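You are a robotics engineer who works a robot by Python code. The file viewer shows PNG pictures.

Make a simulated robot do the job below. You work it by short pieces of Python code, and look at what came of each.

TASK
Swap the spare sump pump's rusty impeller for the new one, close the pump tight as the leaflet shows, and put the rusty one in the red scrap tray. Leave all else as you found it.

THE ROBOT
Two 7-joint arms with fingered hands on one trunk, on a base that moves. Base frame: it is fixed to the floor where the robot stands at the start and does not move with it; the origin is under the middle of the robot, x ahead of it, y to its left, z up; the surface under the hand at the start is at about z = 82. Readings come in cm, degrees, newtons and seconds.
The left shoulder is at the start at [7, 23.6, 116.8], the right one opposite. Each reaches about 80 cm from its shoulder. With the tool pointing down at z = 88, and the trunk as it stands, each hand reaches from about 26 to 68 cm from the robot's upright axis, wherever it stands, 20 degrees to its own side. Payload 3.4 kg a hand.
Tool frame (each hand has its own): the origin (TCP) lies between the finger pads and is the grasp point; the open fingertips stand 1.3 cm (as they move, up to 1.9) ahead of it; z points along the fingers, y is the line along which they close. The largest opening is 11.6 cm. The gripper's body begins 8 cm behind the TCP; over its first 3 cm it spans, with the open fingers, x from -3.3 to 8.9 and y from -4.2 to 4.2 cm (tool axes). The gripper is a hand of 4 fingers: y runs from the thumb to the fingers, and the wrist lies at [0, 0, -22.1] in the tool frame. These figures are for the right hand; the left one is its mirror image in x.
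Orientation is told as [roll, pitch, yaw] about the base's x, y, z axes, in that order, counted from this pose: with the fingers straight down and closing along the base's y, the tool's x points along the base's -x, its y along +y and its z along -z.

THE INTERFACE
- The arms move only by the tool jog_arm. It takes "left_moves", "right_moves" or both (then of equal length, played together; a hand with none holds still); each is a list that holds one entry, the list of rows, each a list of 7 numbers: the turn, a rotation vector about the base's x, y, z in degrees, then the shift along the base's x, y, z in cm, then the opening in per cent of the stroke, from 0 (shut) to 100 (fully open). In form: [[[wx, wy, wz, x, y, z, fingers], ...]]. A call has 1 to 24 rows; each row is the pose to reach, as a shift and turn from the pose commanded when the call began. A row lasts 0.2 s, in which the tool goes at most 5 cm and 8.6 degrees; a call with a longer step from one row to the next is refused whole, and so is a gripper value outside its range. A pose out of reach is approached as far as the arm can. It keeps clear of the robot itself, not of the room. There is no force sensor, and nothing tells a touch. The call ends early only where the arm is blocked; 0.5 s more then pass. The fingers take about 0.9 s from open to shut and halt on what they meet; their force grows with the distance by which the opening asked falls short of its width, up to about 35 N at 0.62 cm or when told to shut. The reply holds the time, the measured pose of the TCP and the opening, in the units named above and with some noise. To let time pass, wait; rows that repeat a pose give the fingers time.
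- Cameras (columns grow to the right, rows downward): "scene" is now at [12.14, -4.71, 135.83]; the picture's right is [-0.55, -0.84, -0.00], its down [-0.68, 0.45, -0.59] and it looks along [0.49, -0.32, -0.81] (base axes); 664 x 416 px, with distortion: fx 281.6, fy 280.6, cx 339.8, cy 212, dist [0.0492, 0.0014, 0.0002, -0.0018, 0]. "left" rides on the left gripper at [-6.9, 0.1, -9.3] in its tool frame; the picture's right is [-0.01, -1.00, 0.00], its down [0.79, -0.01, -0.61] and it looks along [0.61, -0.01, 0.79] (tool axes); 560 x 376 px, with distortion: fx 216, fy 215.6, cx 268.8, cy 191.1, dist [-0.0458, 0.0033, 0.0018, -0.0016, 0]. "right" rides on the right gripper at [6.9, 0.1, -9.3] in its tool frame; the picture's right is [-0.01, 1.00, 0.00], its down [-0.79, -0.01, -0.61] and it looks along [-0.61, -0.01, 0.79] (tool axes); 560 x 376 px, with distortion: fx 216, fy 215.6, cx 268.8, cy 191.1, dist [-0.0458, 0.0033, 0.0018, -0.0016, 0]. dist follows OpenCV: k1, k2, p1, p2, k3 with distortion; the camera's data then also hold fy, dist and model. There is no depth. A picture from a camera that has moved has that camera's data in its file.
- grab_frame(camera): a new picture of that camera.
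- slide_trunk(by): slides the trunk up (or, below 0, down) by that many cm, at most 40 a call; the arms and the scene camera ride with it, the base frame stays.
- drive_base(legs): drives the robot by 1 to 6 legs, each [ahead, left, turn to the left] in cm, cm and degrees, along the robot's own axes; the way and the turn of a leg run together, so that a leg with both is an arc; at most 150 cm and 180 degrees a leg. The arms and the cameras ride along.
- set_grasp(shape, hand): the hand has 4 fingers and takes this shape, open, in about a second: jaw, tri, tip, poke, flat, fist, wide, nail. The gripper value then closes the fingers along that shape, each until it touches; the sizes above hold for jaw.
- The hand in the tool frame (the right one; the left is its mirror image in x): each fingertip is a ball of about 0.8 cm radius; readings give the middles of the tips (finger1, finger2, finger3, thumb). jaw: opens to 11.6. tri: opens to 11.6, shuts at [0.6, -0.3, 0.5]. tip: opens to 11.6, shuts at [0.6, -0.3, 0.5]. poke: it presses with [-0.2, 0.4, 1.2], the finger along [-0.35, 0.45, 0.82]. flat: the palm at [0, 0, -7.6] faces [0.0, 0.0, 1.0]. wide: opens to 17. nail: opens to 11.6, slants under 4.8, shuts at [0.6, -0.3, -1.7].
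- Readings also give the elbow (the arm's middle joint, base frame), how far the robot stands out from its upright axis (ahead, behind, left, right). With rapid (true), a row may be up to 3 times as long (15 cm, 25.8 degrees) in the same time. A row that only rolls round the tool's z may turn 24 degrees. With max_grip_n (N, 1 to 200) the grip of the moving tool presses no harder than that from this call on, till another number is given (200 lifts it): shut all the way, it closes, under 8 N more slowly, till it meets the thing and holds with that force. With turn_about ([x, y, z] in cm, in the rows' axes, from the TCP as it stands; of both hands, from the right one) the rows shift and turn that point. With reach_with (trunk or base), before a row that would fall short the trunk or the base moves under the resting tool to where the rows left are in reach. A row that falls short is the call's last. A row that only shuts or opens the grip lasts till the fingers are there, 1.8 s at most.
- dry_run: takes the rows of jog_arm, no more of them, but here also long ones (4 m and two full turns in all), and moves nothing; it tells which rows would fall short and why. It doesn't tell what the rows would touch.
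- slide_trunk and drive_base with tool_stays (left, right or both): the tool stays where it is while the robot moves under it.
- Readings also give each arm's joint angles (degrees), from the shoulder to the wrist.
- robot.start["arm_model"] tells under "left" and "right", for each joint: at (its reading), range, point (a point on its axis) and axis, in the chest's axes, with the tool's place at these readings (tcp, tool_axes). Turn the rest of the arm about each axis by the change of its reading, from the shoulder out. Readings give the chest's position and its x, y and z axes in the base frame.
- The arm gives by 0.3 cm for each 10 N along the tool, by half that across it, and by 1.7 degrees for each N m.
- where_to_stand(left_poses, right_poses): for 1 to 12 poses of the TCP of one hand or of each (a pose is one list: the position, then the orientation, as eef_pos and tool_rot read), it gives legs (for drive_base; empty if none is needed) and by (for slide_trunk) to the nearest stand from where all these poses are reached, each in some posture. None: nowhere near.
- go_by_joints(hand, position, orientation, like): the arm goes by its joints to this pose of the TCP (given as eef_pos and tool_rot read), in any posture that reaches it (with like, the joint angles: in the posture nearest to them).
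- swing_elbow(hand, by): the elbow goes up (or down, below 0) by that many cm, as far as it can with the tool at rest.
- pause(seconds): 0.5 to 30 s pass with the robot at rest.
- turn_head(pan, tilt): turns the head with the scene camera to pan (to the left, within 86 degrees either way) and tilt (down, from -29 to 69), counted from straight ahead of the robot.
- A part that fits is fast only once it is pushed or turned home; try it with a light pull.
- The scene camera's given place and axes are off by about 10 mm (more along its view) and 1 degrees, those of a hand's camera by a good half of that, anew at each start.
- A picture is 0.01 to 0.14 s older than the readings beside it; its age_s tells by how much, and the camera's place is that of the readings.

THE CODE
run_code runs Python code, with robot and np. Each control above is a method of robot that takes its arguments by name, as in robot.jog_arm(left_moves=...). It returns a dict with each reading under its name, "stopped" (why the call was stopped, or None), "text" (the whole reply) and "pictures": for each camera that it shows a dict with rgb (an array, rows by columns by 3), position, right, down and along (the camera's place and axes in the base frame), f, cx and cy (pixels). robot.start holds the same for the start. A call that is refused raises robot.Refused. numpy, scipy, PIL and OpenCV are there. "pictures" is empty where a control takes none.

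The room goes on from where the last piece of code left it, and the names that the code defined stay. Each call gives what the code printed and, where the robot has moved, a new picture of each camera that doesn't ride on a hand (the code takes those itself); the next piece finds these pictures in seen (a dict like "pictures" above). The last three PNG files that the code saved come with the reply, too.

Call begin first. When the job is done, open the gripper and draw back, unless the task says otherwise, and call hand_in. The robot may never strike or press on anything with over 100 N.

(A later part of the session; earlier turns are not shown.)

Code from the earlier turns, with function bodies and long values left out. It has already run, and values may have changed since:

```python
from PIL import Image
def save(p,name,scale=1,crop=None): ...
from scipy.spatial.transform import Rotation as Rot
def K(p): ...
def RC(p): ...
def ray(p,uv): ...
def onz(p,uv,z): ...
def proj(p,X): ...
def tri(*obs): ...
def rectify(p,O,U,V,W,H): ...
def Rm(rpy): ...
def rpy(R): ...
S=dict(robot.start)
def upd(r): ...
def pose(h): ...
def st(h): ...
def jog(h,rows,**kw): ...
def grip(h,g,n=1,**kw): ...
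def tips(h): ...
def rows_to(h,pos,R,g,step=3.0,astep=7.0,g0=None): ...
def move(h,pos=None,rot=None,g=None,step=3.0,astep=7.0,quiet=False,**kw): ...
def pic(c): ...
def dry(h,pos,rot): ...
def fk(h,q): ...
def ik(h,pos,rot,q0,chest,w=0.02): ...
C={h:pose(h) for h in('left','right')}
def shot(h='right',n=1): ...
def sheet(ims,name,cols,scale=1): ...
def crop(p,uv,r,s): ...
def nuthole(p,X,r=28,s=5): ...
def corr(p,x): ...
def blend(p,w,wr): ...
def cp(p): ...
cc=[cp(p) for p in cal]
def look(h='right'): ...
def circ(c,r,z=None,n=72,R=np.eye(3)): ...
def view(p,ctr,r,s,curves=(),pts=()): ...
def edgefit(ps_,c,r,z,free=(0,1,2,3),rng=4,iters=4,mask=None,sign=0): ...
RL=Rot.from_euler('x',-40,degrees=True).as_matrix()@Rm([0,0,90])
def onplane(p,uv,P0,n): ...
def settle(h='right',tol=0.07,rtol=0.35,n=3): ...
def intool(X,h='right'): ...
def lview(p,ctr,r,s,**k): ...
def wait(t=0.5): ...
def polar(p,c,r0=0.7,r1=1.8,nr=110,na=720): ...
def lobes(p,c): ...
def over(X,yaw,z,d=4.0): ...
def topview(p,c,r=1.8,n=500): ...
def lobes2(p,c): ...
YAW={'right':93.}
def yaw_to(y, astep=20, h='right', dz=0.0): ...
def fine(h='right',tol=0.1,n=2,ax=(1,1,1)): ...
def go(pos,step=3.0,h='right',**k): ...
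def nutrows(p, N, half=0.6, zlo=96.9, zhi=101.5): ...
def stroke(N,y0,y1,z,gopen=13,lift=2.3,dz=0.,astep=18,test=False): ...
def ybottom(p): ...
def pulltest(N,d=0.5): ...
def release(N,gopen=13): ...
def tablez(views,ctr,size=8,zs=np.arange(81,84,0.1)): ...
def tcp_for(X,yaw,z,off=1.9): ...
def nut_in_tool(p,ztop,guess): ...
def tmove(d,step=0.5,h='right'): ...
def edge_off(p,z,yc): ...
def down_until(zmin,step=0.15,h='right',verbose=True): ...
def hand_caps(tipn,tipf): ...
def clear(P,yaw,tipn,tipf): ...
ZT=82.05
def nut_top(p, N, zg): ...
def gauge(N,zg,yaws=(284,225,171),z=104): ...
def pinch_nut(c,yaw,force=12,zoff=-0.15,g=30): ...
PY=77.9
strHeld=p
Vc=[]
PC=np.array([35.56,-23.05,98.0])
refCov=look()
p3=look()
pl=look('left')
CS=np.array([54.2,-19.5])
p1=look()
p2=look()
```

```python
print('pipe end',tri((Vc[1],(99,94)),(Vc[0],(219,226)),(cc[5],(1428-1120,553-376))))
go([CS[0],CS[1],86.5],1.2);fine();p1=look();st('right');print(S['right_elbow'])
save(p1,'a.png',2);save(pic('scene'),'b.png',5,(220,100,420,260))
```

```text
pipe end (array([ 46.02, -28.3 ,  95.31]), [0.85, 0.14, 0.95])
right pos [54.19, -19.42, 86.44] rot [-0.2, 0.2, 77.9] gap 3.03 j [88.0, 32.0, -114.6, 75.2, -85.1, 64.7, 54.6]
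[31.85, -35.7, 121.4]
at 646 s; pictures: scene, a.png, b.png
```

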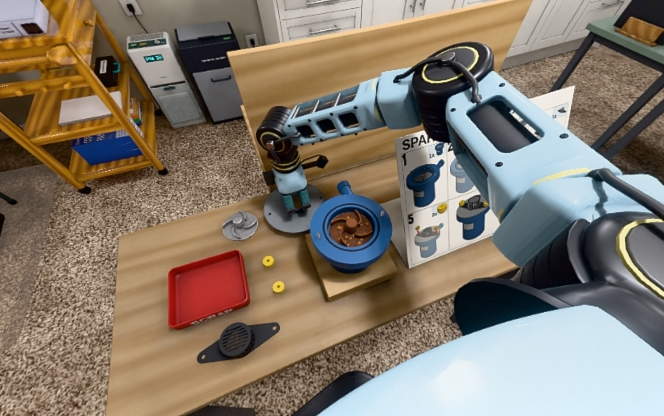

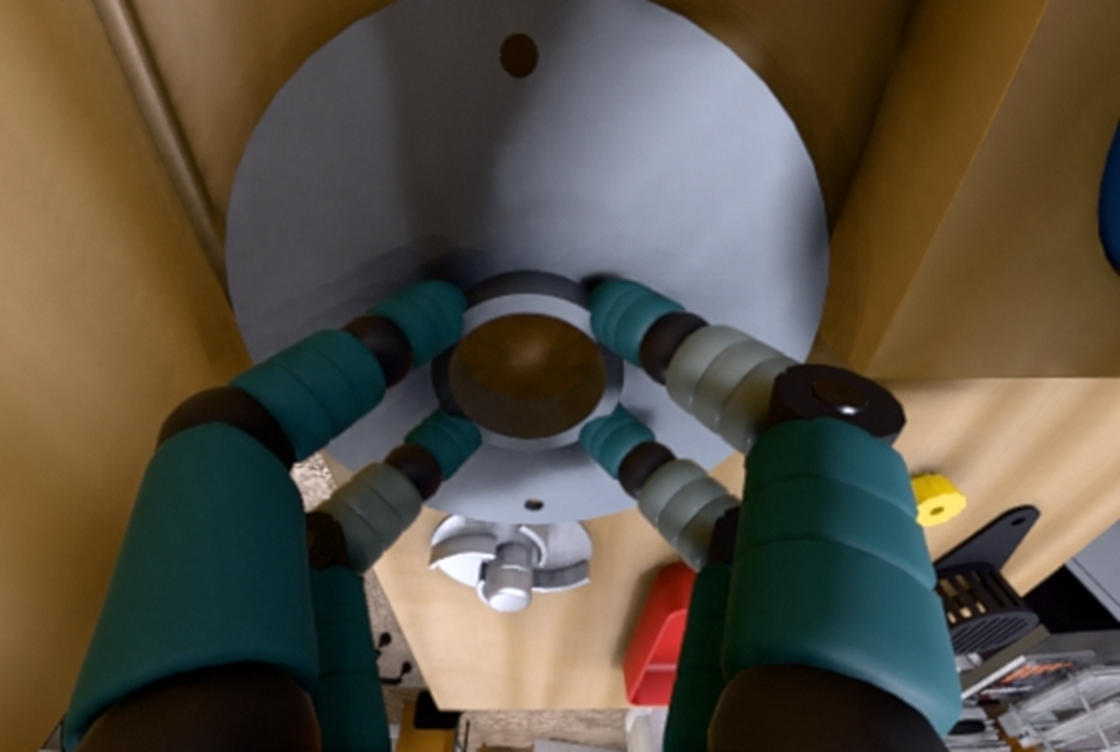

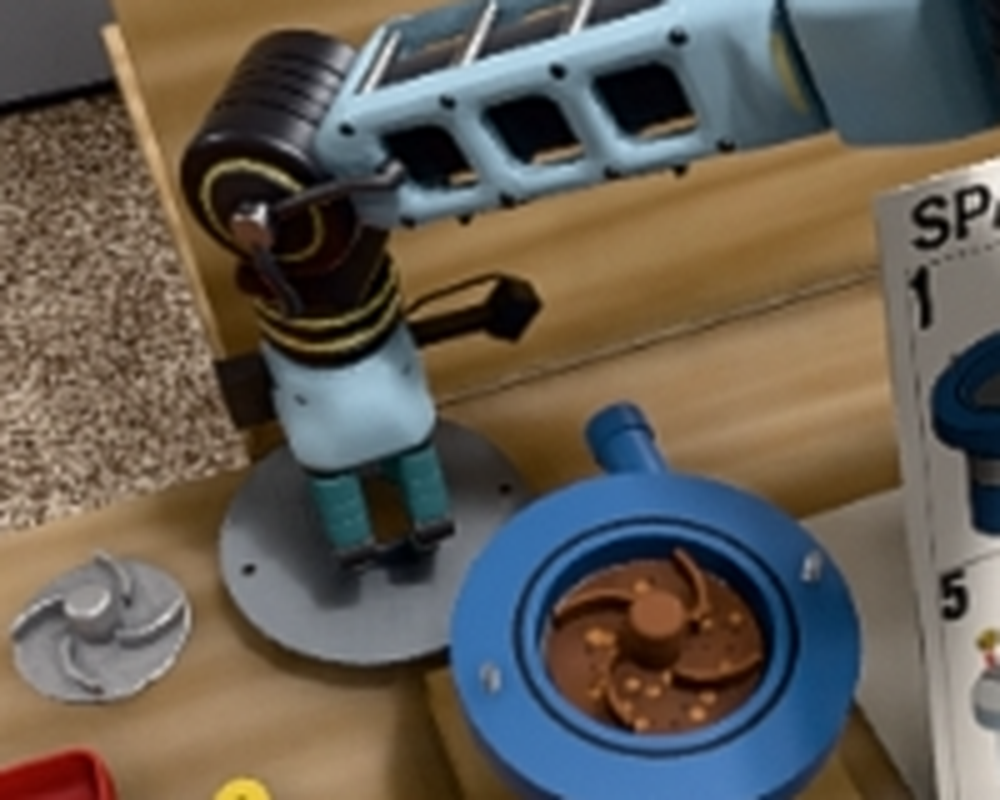

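```python
print(onz(p1,(845/2,215/2),ZT),onz(p1,(200/2,190/2),ZT))
covHeld=p1
go([CS[0],CS[1],84.3],0.6);fine();go([CS[0],CS[1],83.8],0.25);wait();st('right');go([CS[0],CS[1],83.6],0.2);wait();st('right')
grip('right',45);pC0=look();st('right')
go([CS[0],CS[1],90],1.2);pC1=look()
go([CS[0],CS[1],105],3);go([PC[0],PC[1],105],3);grip('right',80);go([PC[0],PC[1],102],1.5)
Vo=[]
for y in (0,78,168,258):
    yaw_to(y);Vo.append(look())
sheet([view(q,[PC[0],PC[1],96],120,3.6) for q in Vo],'a.png',2);sheet([pC0,pC1],'b.png',2,1.4)
```

```text
[ 44.17 -20.35  82.05] [ 62.84 -25.29  82.05]
right pos [54.09, -19.28, 83.78] rot [-0.2, 0.2, 77.9] gap 3.02 j [84.8, 30.4, -115.0, 72.2, -86.0, 62.3, 53.9]
right pos [54.22, -19.32, 83.87] rot [-0.2, 0.2, 77.9] gap 3.06 j [84.6, 30.2, -115.0, 71.8, -85.9, 62.2, 53.8]
right pos [54.04, -19.27, 83.72] rot [-0.2, 0.1, 77.9] gap 5.33 j [84.5, 30.1, -114.9, 71.6, -85.9, 62.1, 53.7]
at 671 s; pictures: scene, a.png, b.png
```

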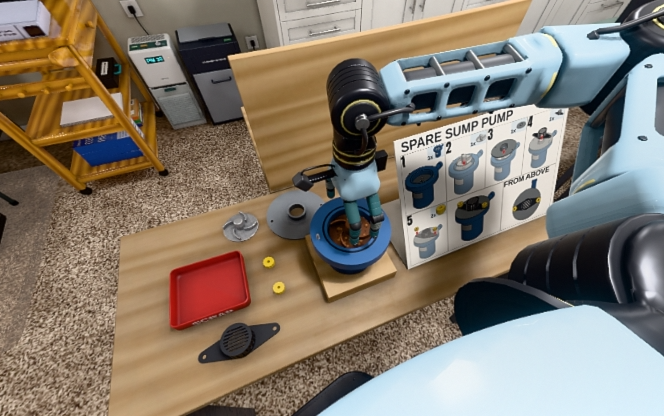

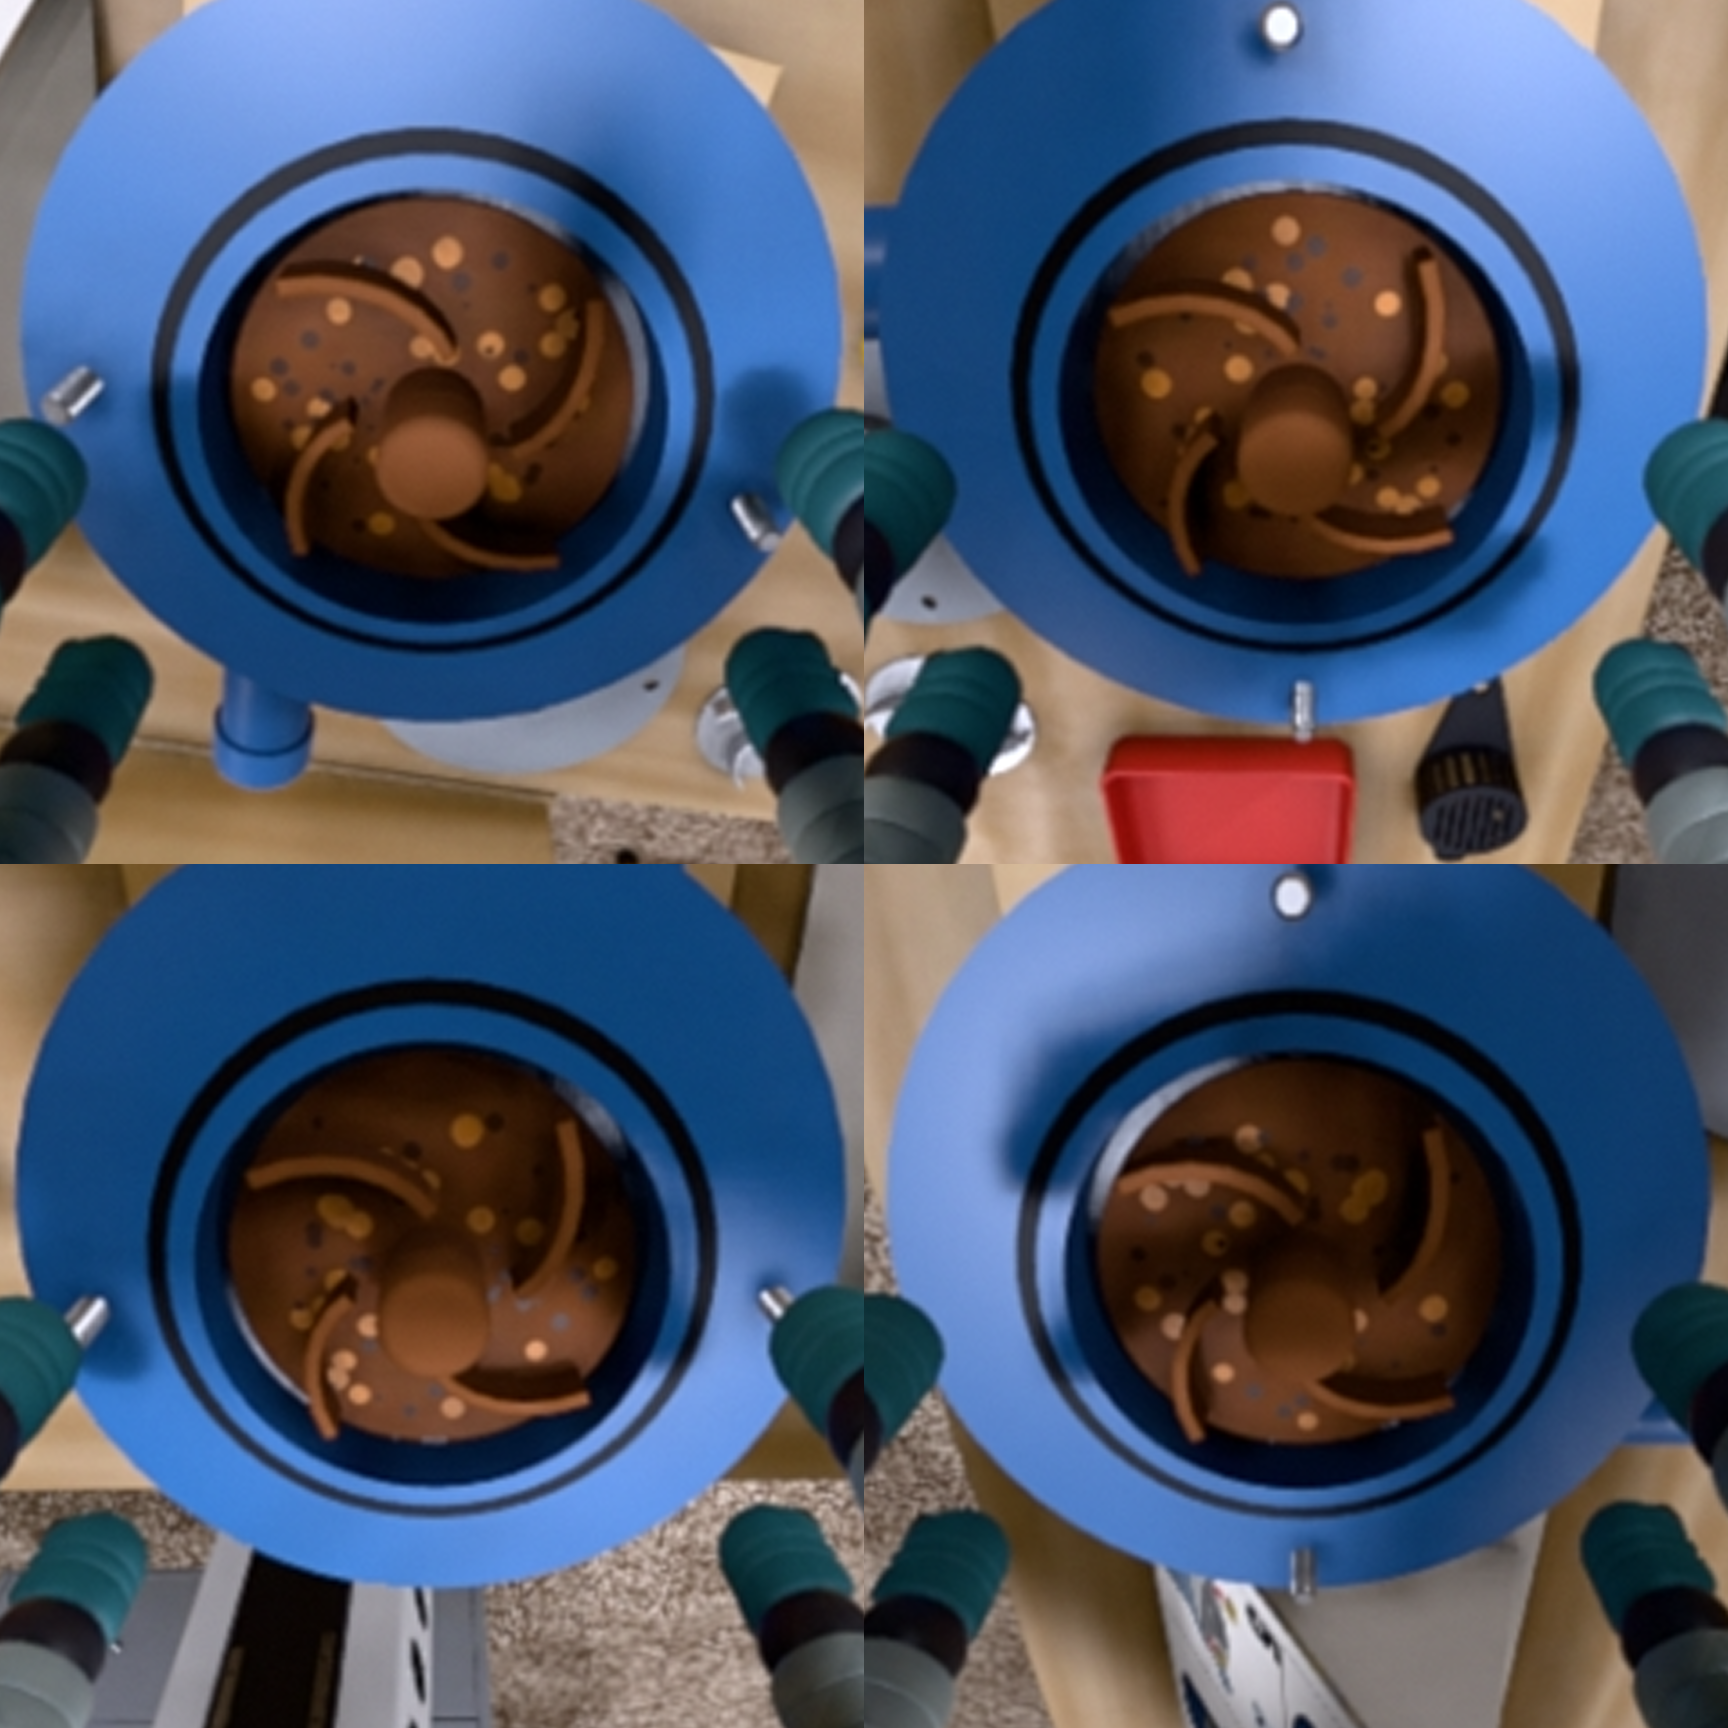

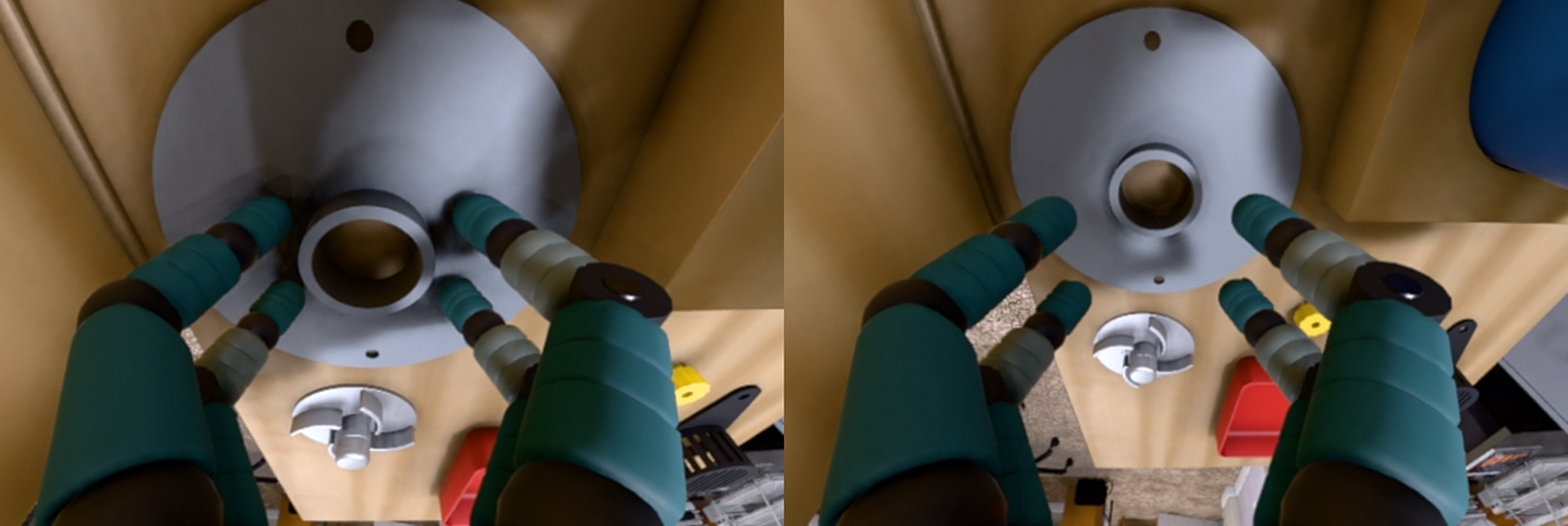

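```python
print('cavity',edgefit(Vo,PC,4.7,96.6,rng=4))
print('ring',edgefit(Vo,PC,5.6,96.6,rng=4,sign=1))
print('disc',edgefit(Vo,PC,4.25,94.4,rng=5))
print('hub',edgefit(Vo,PC,1.08,97.7,rng=3))
def tile2uv(p,ctr,r,s,xy):
    _,M=crop(p,proj(p,ctr)[0],r,s);return M@np.r_[xy,1]
c3=[PC[0],PC[1],96]
U=lambda k,x,y:(Vo[k],tile2uv(Vo[k],c3,120,3.6,(x-864*(k%2),y-864*(k//2))))
# outer top corners of the vanes
for o in ([U(0,278,288),U(1,1428,262),U(2,590,1400),U(3,1198,1440)],[U(0,595,303),U(1,1452,538),U(2,330,1438),U(3,1116,1190)],[U(0,559,563),U(1,1193,573),U(2,250,1181),U(3,1433,1132)],[U(0,298,554),U(1,1110,316),U(2,568,1122),U(3,1453,1404)]):
    X,e=tri(*o);print(X,e,'r',np.linalg.norm(X[:2]-PC[:2]).round(2),'ang',np.degrees(np.arctan2(X[1]-PC[1],X[0]-PC[0])).round(1))
for o in ([U(0,80,385),U(1,1281,26),U(3,1303,1590)],):pass
def tv(p,c,z,r=5.5,n=600): return topview(p,np.array([c[0],c[1],z]),r,n)
sheet([tv(q,PC,96.0) for q in Vo[:3]],'a.png',3)
```

```text
cavity (array([ 35.62, -23.09,  96.48,   4.67]), 330, 0.022120584452238745)
ring (array([ 35.6 , -23.08,  96.48,   5.58]), 348, 0.02639568777400836)
disc (array([ 35.56, -23.05,  95.06,   4.33]), 296, 0.03387023531351874)
hub (array([ 35.6 , -23.08,  97.57,   1.07]), 314, 0.03408464702624947)
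[ 32.55 -25.85  96.31] [0.07, 0.07, 0.06, 0.08] r 4.11 ang -137.1
[ 32.82 -20.05  96.37] [0.07, 0.08, 0.04, 0.07] r 4.06 ang 132.3
[ 38.64 -20.32  96.34] [0.12, 0.06, 0.05, 0.06] r 4.12 ang 41.5
[ 38.37 -26.16  96.31] [0.04, 0.06, 0.03, 0.04] r 4.19 ang -47.9
at 671 s; pictures: a.png
```

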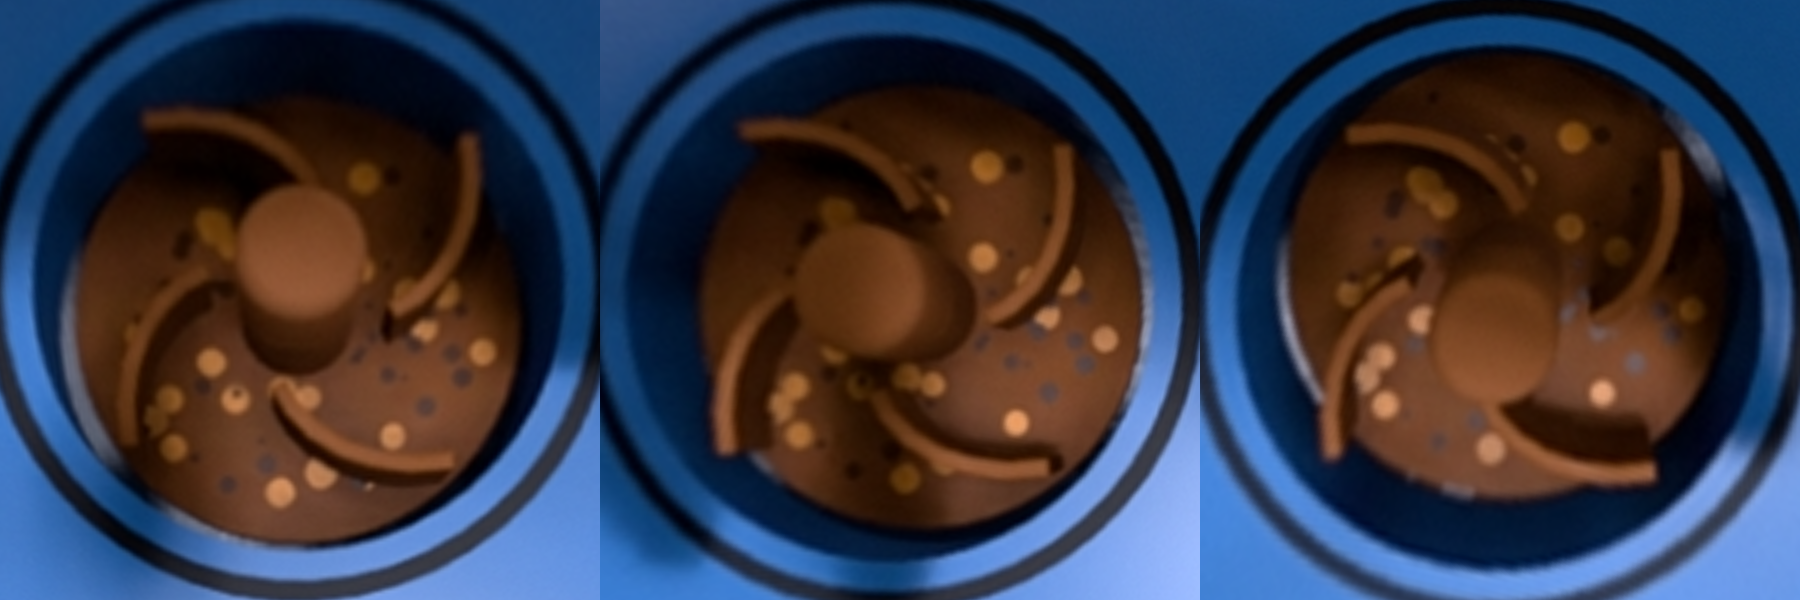

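```python
PC=np.array([35.59,-23.07,98.0])
PIN=np.array([1.9,0,0.42])
def Rt(yaw,tilt=12): return Rm([0,0,yaw])@Rot.from_euler('y',-tilt,degrees=True).as_matrix()
print(Rt(220))
def tcp_pin(X,R): return np.array(X,float)-R@PIN
def pin(h='right'): p,R=pose(h);return p+R@PIN
yaw_to(220);grip('right',28)
R1=Rt(220)
move('right',tcp_pin([PC[0],PC[1],100.5],R1),R1);fine();print(pin())
go(tcp_pin([PC[0],PC[1],98.6],R1),0.8);fine();p1=look();print(pin())
go(tcp_pin([PC[0],PC[1],96.95],R1),0.5);fine();p2=look();print(pin());print([p2['tp']+p2['tR']@t for t in tips('right')])
x=edgefit([p2],PC,1.07,97.57,free=(0,1),rng=4);print(x,p2['tR'].T@(np.r_[x[0][:2],96.95]-p2['tp']))
sheet([view(q,(270,160),110,4,[circ(PC,1.07,97.57)]) for q in(p1,p2)],'a.png',2)
```

```text
[[ 0.75  0.64 -0.16]
 [ 0.63 -0.77 -0.13]
 [-0.21  0.   -0.98]]
right pos [34.32, -23.97, 101.28] rot [0.2, -11.9, -139.7] gap 3.09 j [106.6, 62.8, -110.1, 128.0, -82.8, 92.3, -67.0]
[ 35.61 -23.   100.45]
[ 35.44 -23.3   98.61]
[ 35.65 -23.18  97.1 ]
[array([ 37.08, -25.1 ,  96.95]), array([ 34.39, -27.39,  97.77]), array([ 31.22, -23.79,  97.77]), array([ 34.1 , -21.36,  97.02])]
(array([ 35.48, -23.16,  97.57,   1.07]), 76, 0.018395777939539282) [ 1.81 -0.13  0.59]
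at 686 s; pictures: scene, a.png
```

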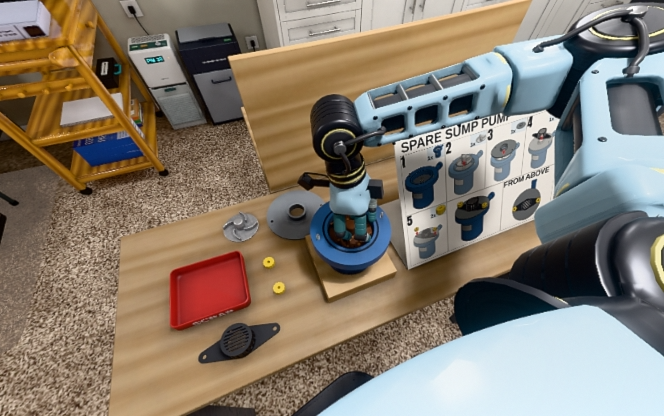

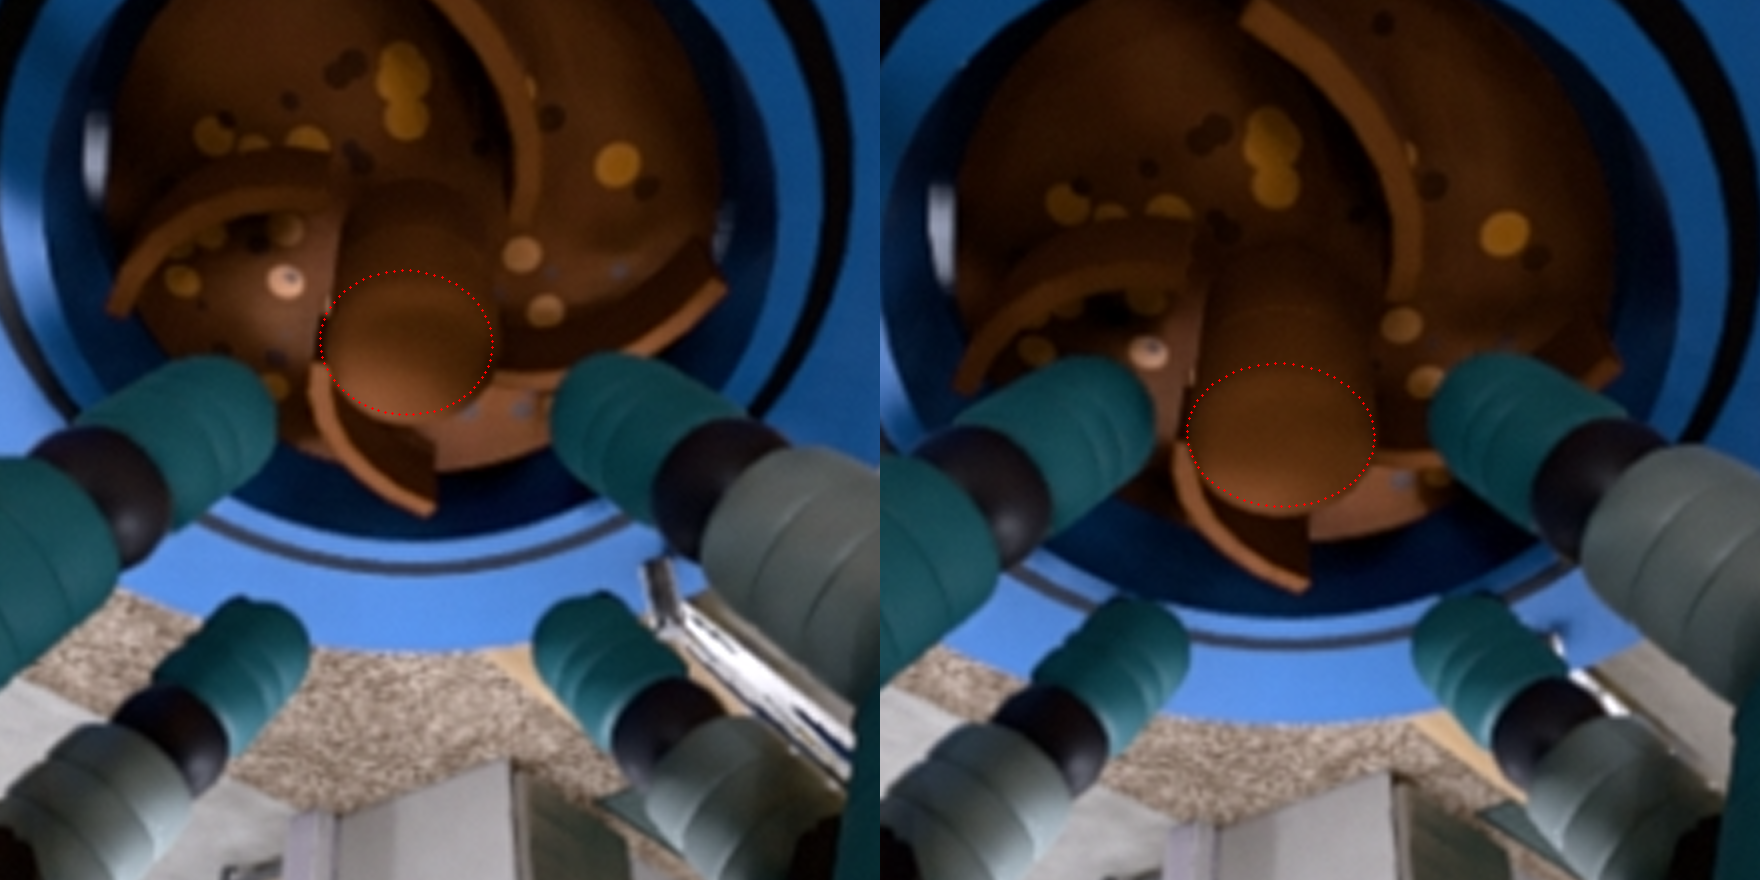

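```python
tmove([-0.04,-0.13,0.05]);grip('right',0,max_grip_n=20);wait();print(tips('right'),S['right_finger_gap'])
refImp=look();print(pin())
go(C['right'][0]+[0,0,0.4],0.2);p1=look();print(pin(),tips('right')[[0,3]].ravel())
sheet([view(q,(270,160),130,3.4) for q in(refImp,p1)],'a.png',2)
```

```text
[[ 1.9   1.61  0.36]
 [-1.9   0.61  0.33]
 [-2.   -0.47  0.41]
 [ 1.89 -1.48  0.46]] 1.21
[ 35.36 -23.11  97.05]
[ 35.41 -23.1   97.22] [ 1.9   1.61  0.36  1.89 -1.48  0.46]
at 690 s; pictures: scene, a.png
```

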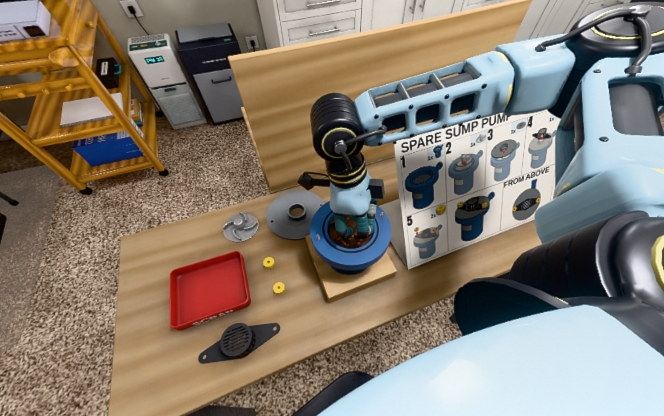

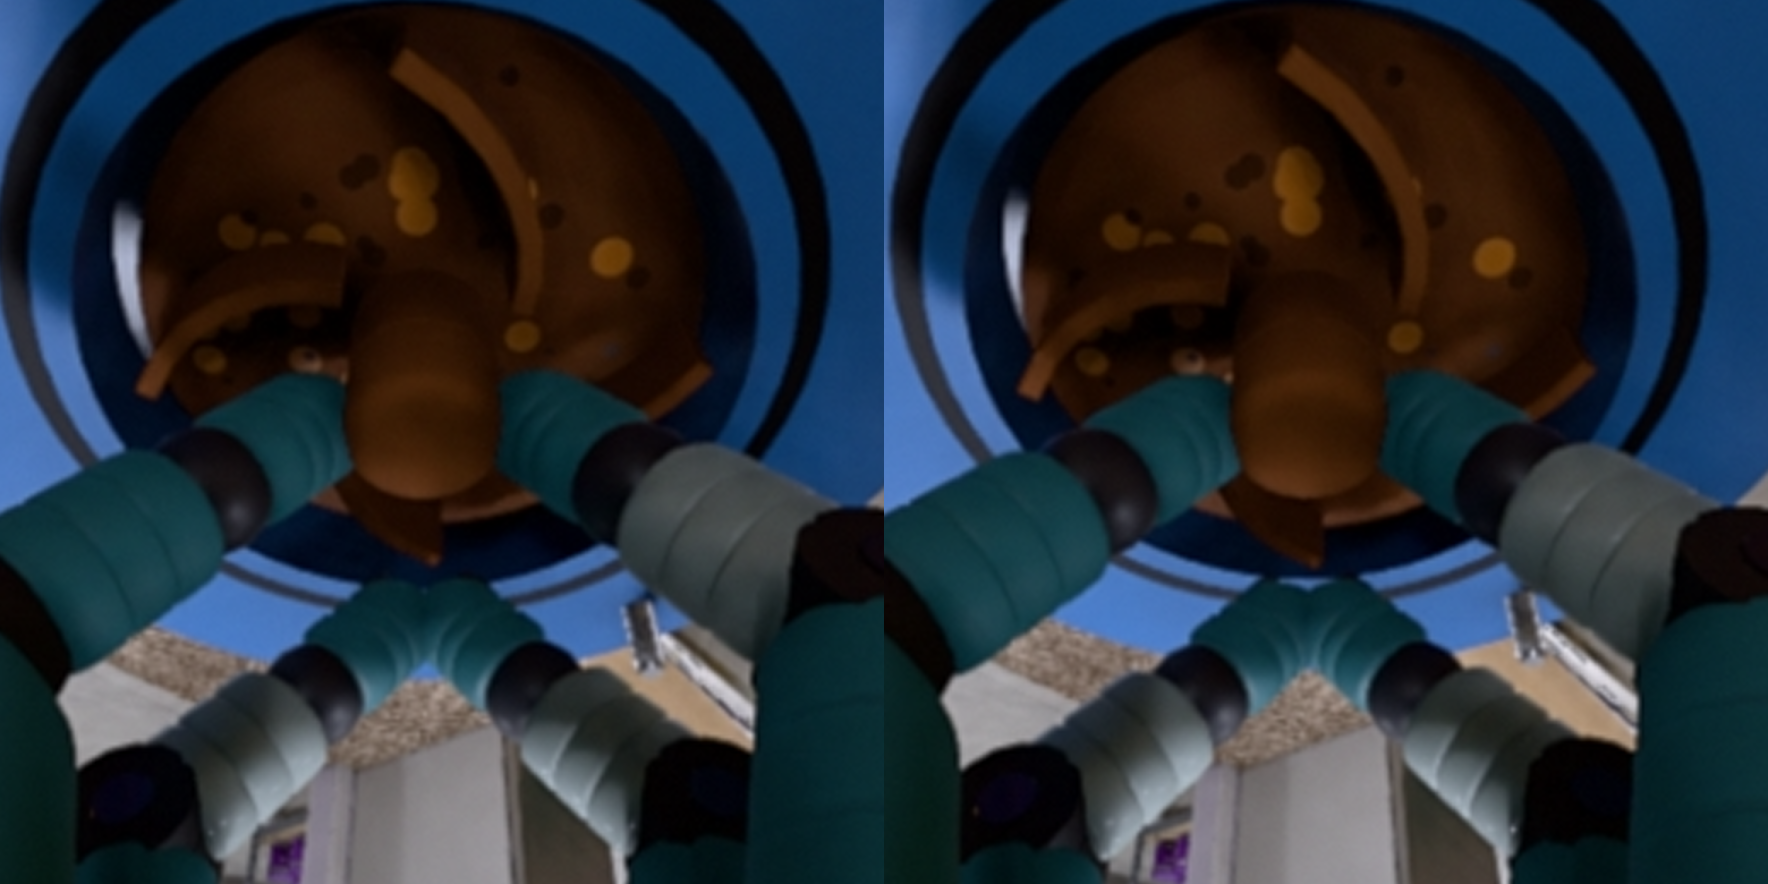

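```python
ims=[]
for d in (0.6,0.8,1.0,1.5):
    go(C['right'][0]+[0,0,d],0.25);p=look();print(pin(),tips('right')[[0,3]].ravel());ims.append(view(p,(270,160),150,2.8))
sheet(ims,'a.png',2)
```

```text
[ 35.42 -23.08  98.  ] [ 1.9   1.61  0.36  1.89 -1.48  0.46]
[ 35.51 -23.11  98.84] [ 1.9   1.61  0.36  1.89 -1.48  0.46]
[ 35.54 -23.18  99.87] [ 1.9   1.61  0.36  1.89 -1.48  0.46]
[ 35.45 -23.18 101.45] [ 1.9   1.61  0.36  1.89 -1.48  0.46]
at 698 s; pictures: scene, a.png
```

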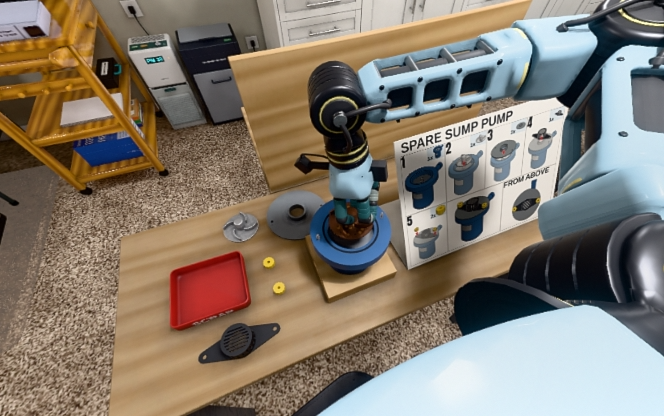

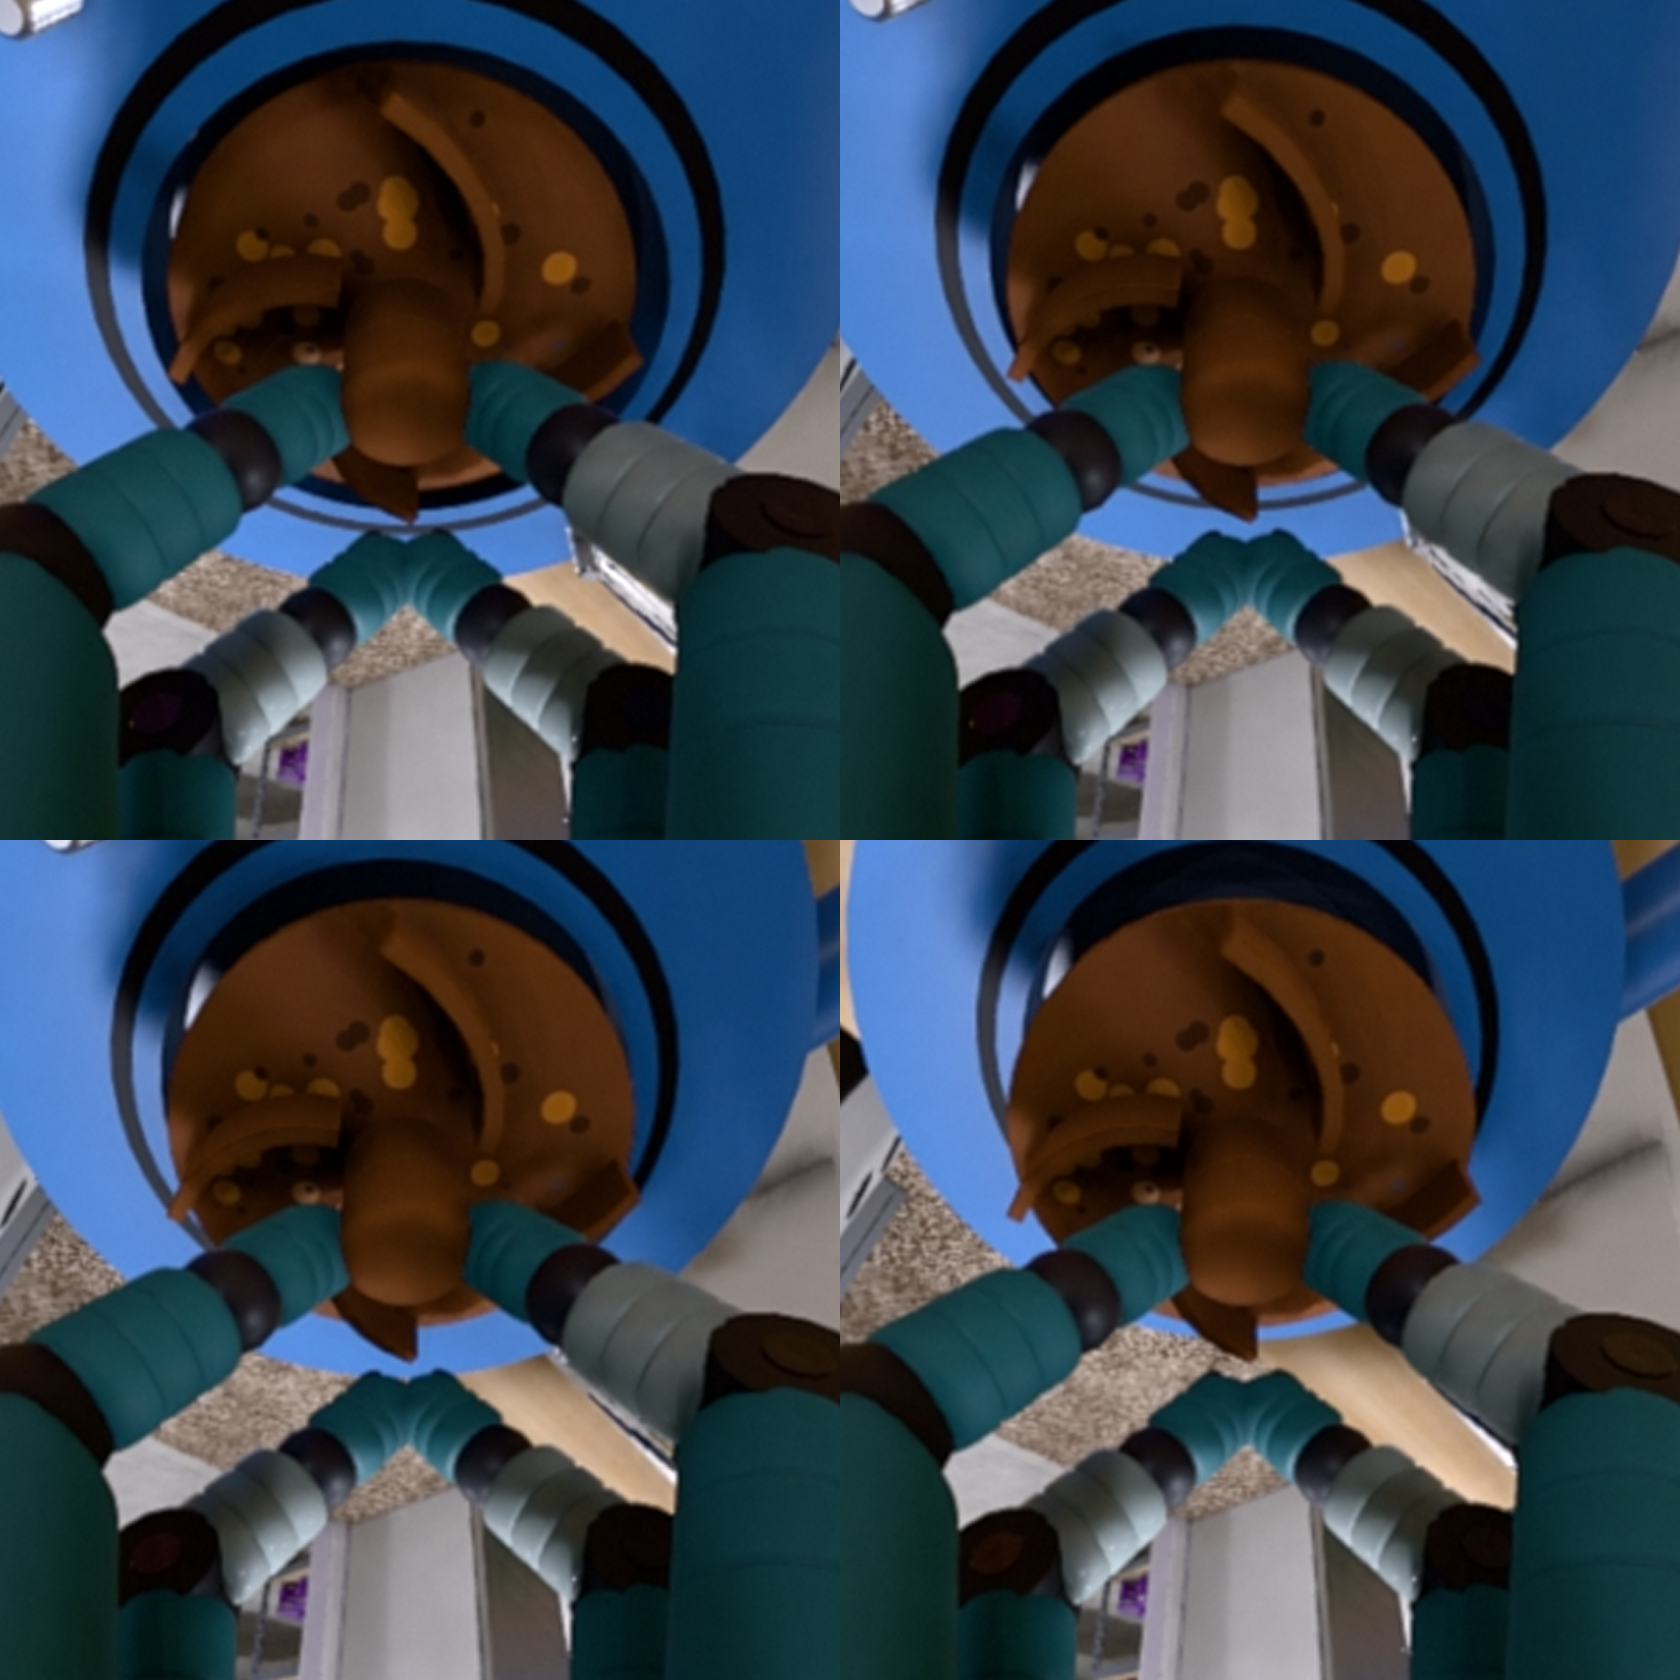

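```python
go(tcp_pin([PC[0],PC[1],105],R1),1);p1=look()
go(tcp_pin([PC[0]-2.3,PC[1]-1.9,105],R1),1);p2=look()
sheet([view(q,[PC[0],PC[1],95.3],45,9) for q in(p1,p2)],'a.png',2)
go(tcp_pin([PC[0],PC[1],105],R1),1)
```

```text
at 702 s; pictures: scene, a.png
```

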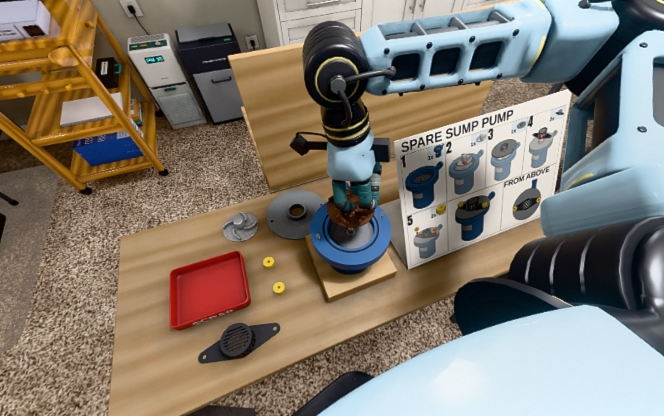

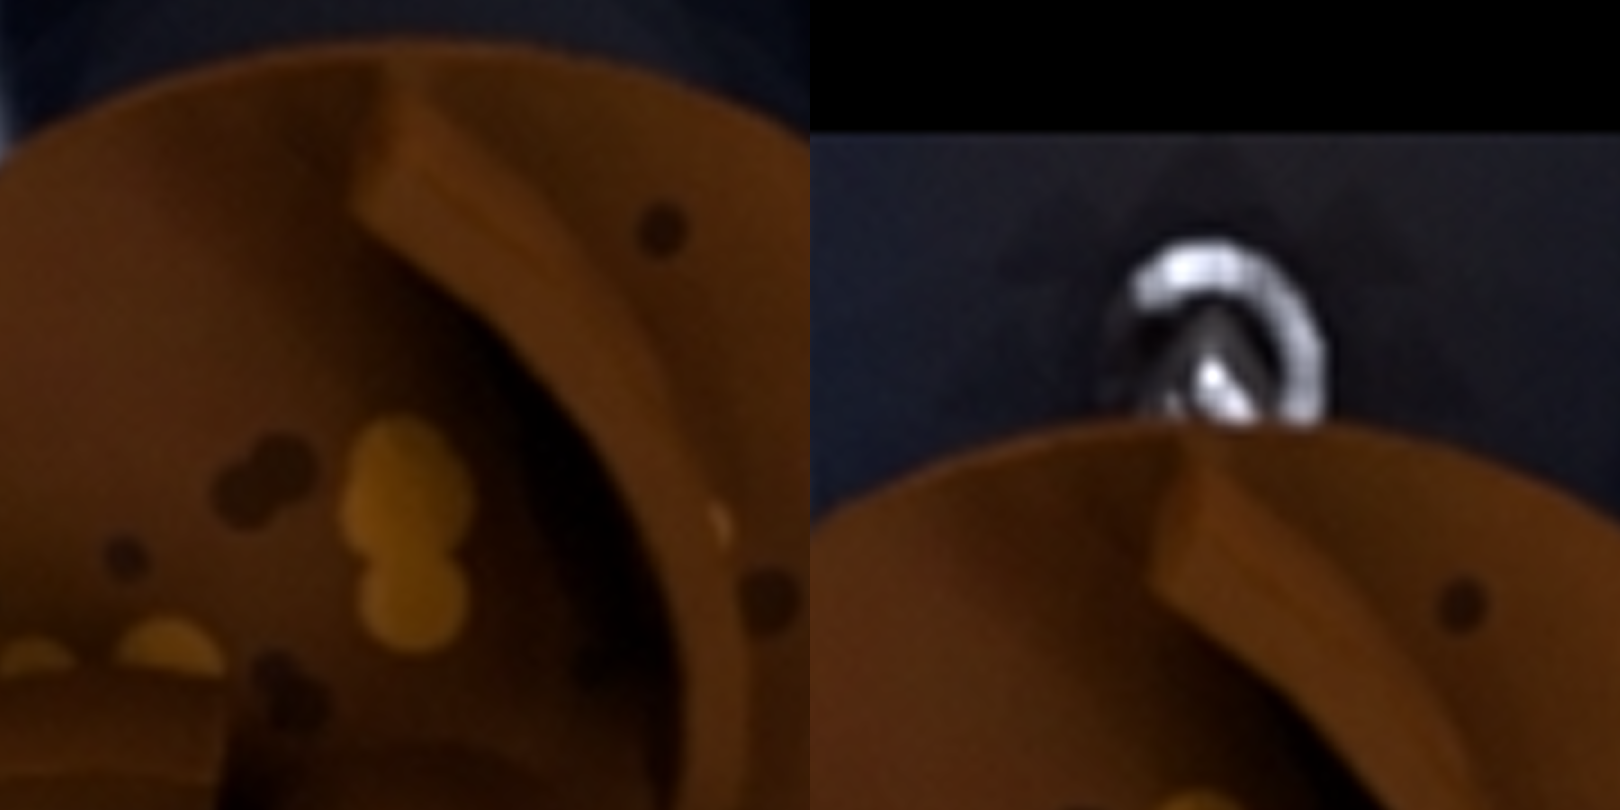

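```python
TC=np.array([46.6,6.1])
R2=Rt(168)
dry('right',tcp_pin([TC[0],TC[1],84.5],R2),rpy(R2))
move('right',tcp_pin([41,-8,104],R2),R2);YAW['right']=168.
go(tcp_pin([TC[0],TC[1],100],R2),2.5);go(tcp_pin([TC[0],TC[1],90],R2),2);fine();p=look();print(pin(),S['right_elbow'])
save(p,'a.png',2)
```

```text
[44.87  6.47 85.31] [  0. -12. 168.] every row is in reach
right fingertips at the last pose, as now bent (base frame): [[46.2, 4.5, 84.6], [42.8, 6.3, 85.4], [43.1, 7.3, 85.5], [46.9, 7.5, 84.7]]
right pos [39.39, -7.76, 104.93] rot [-0.1, -12.0, 168.0] gap 1.08 j [107.9, 32.9, -105.7, 106.0, -65.2, 82.2, -9.8]
[46.64  6.19 89.86] [34.07, -19.46, 121.77]
at 712 s; pictures: scene, a.png
```

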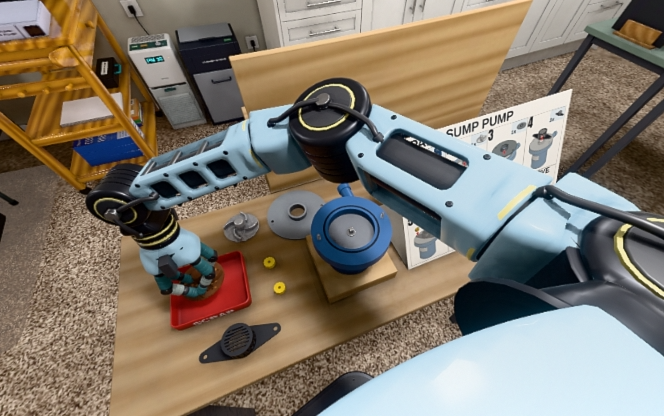

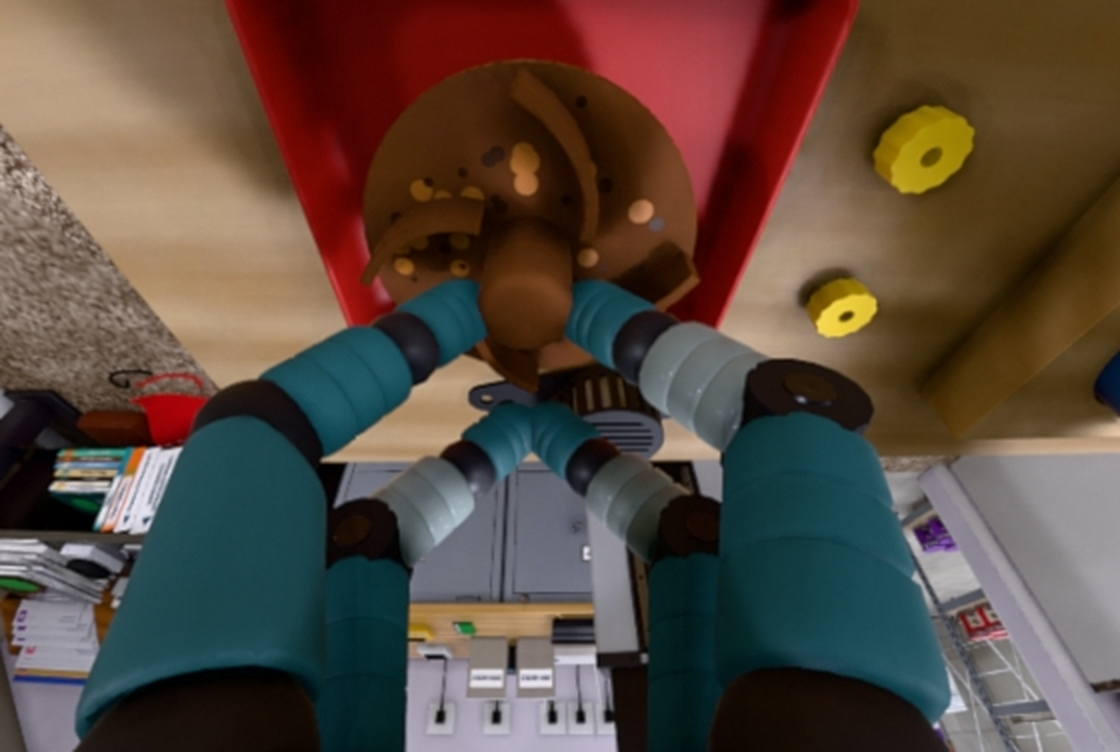

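```python
print([onz(strHeld,np.array(u)/2,84.8) for u in[(270,250),(330,400),(0,240)]],[onz(p,np.array(u)/2,84.8) for u in[(240,10),(345,310),(850,10),(722,315)]])
go(tcp_pin([TC[0]+0.3,TC[1],86],R2),1);fine();ims=[]
for z in (85.2,84.8,84.55,84.35):
    go(tcp_pin([TC[0]+0.3,TC[1],z],R2),0.3);p=look();print(z,pin(),tips('right')[[0,3]].ravel());ims.append(view(p,(270,140),130,2))
sheet(ims,'a.png',2)
```

```text
[array([38.93,  0.87, 84.8 ]), array([39.92,  5.92, 84.8 ]), array([46.14, -1.27, 84.8 ])] [array([53.04, 11.71, 84.8 ]), array([44.06, 14.17, 84.8 ]), array([49.94, -2.54, 84.8 ]), array([40.58, -0.28, 84.8 ])]
85.2 [46.91  6.02 85.21] [ 1.91  1.49  0.39  1.86 -1.53  0.36]
84.8 [46.89  6.07 84.91] [ 1.91  1.49  0.39  1.86 -1.53  0.36]
84.55 [46.87  6.08 84.86] [ 1.91  1.49  0.39  1.86 -1.53  0.36]
84.35 [46.88  6.22 84.69] [ 1.91  1.49  0.39  1.86 -1.53  0.36]
at 721 s; pictures: scene, a.png
```

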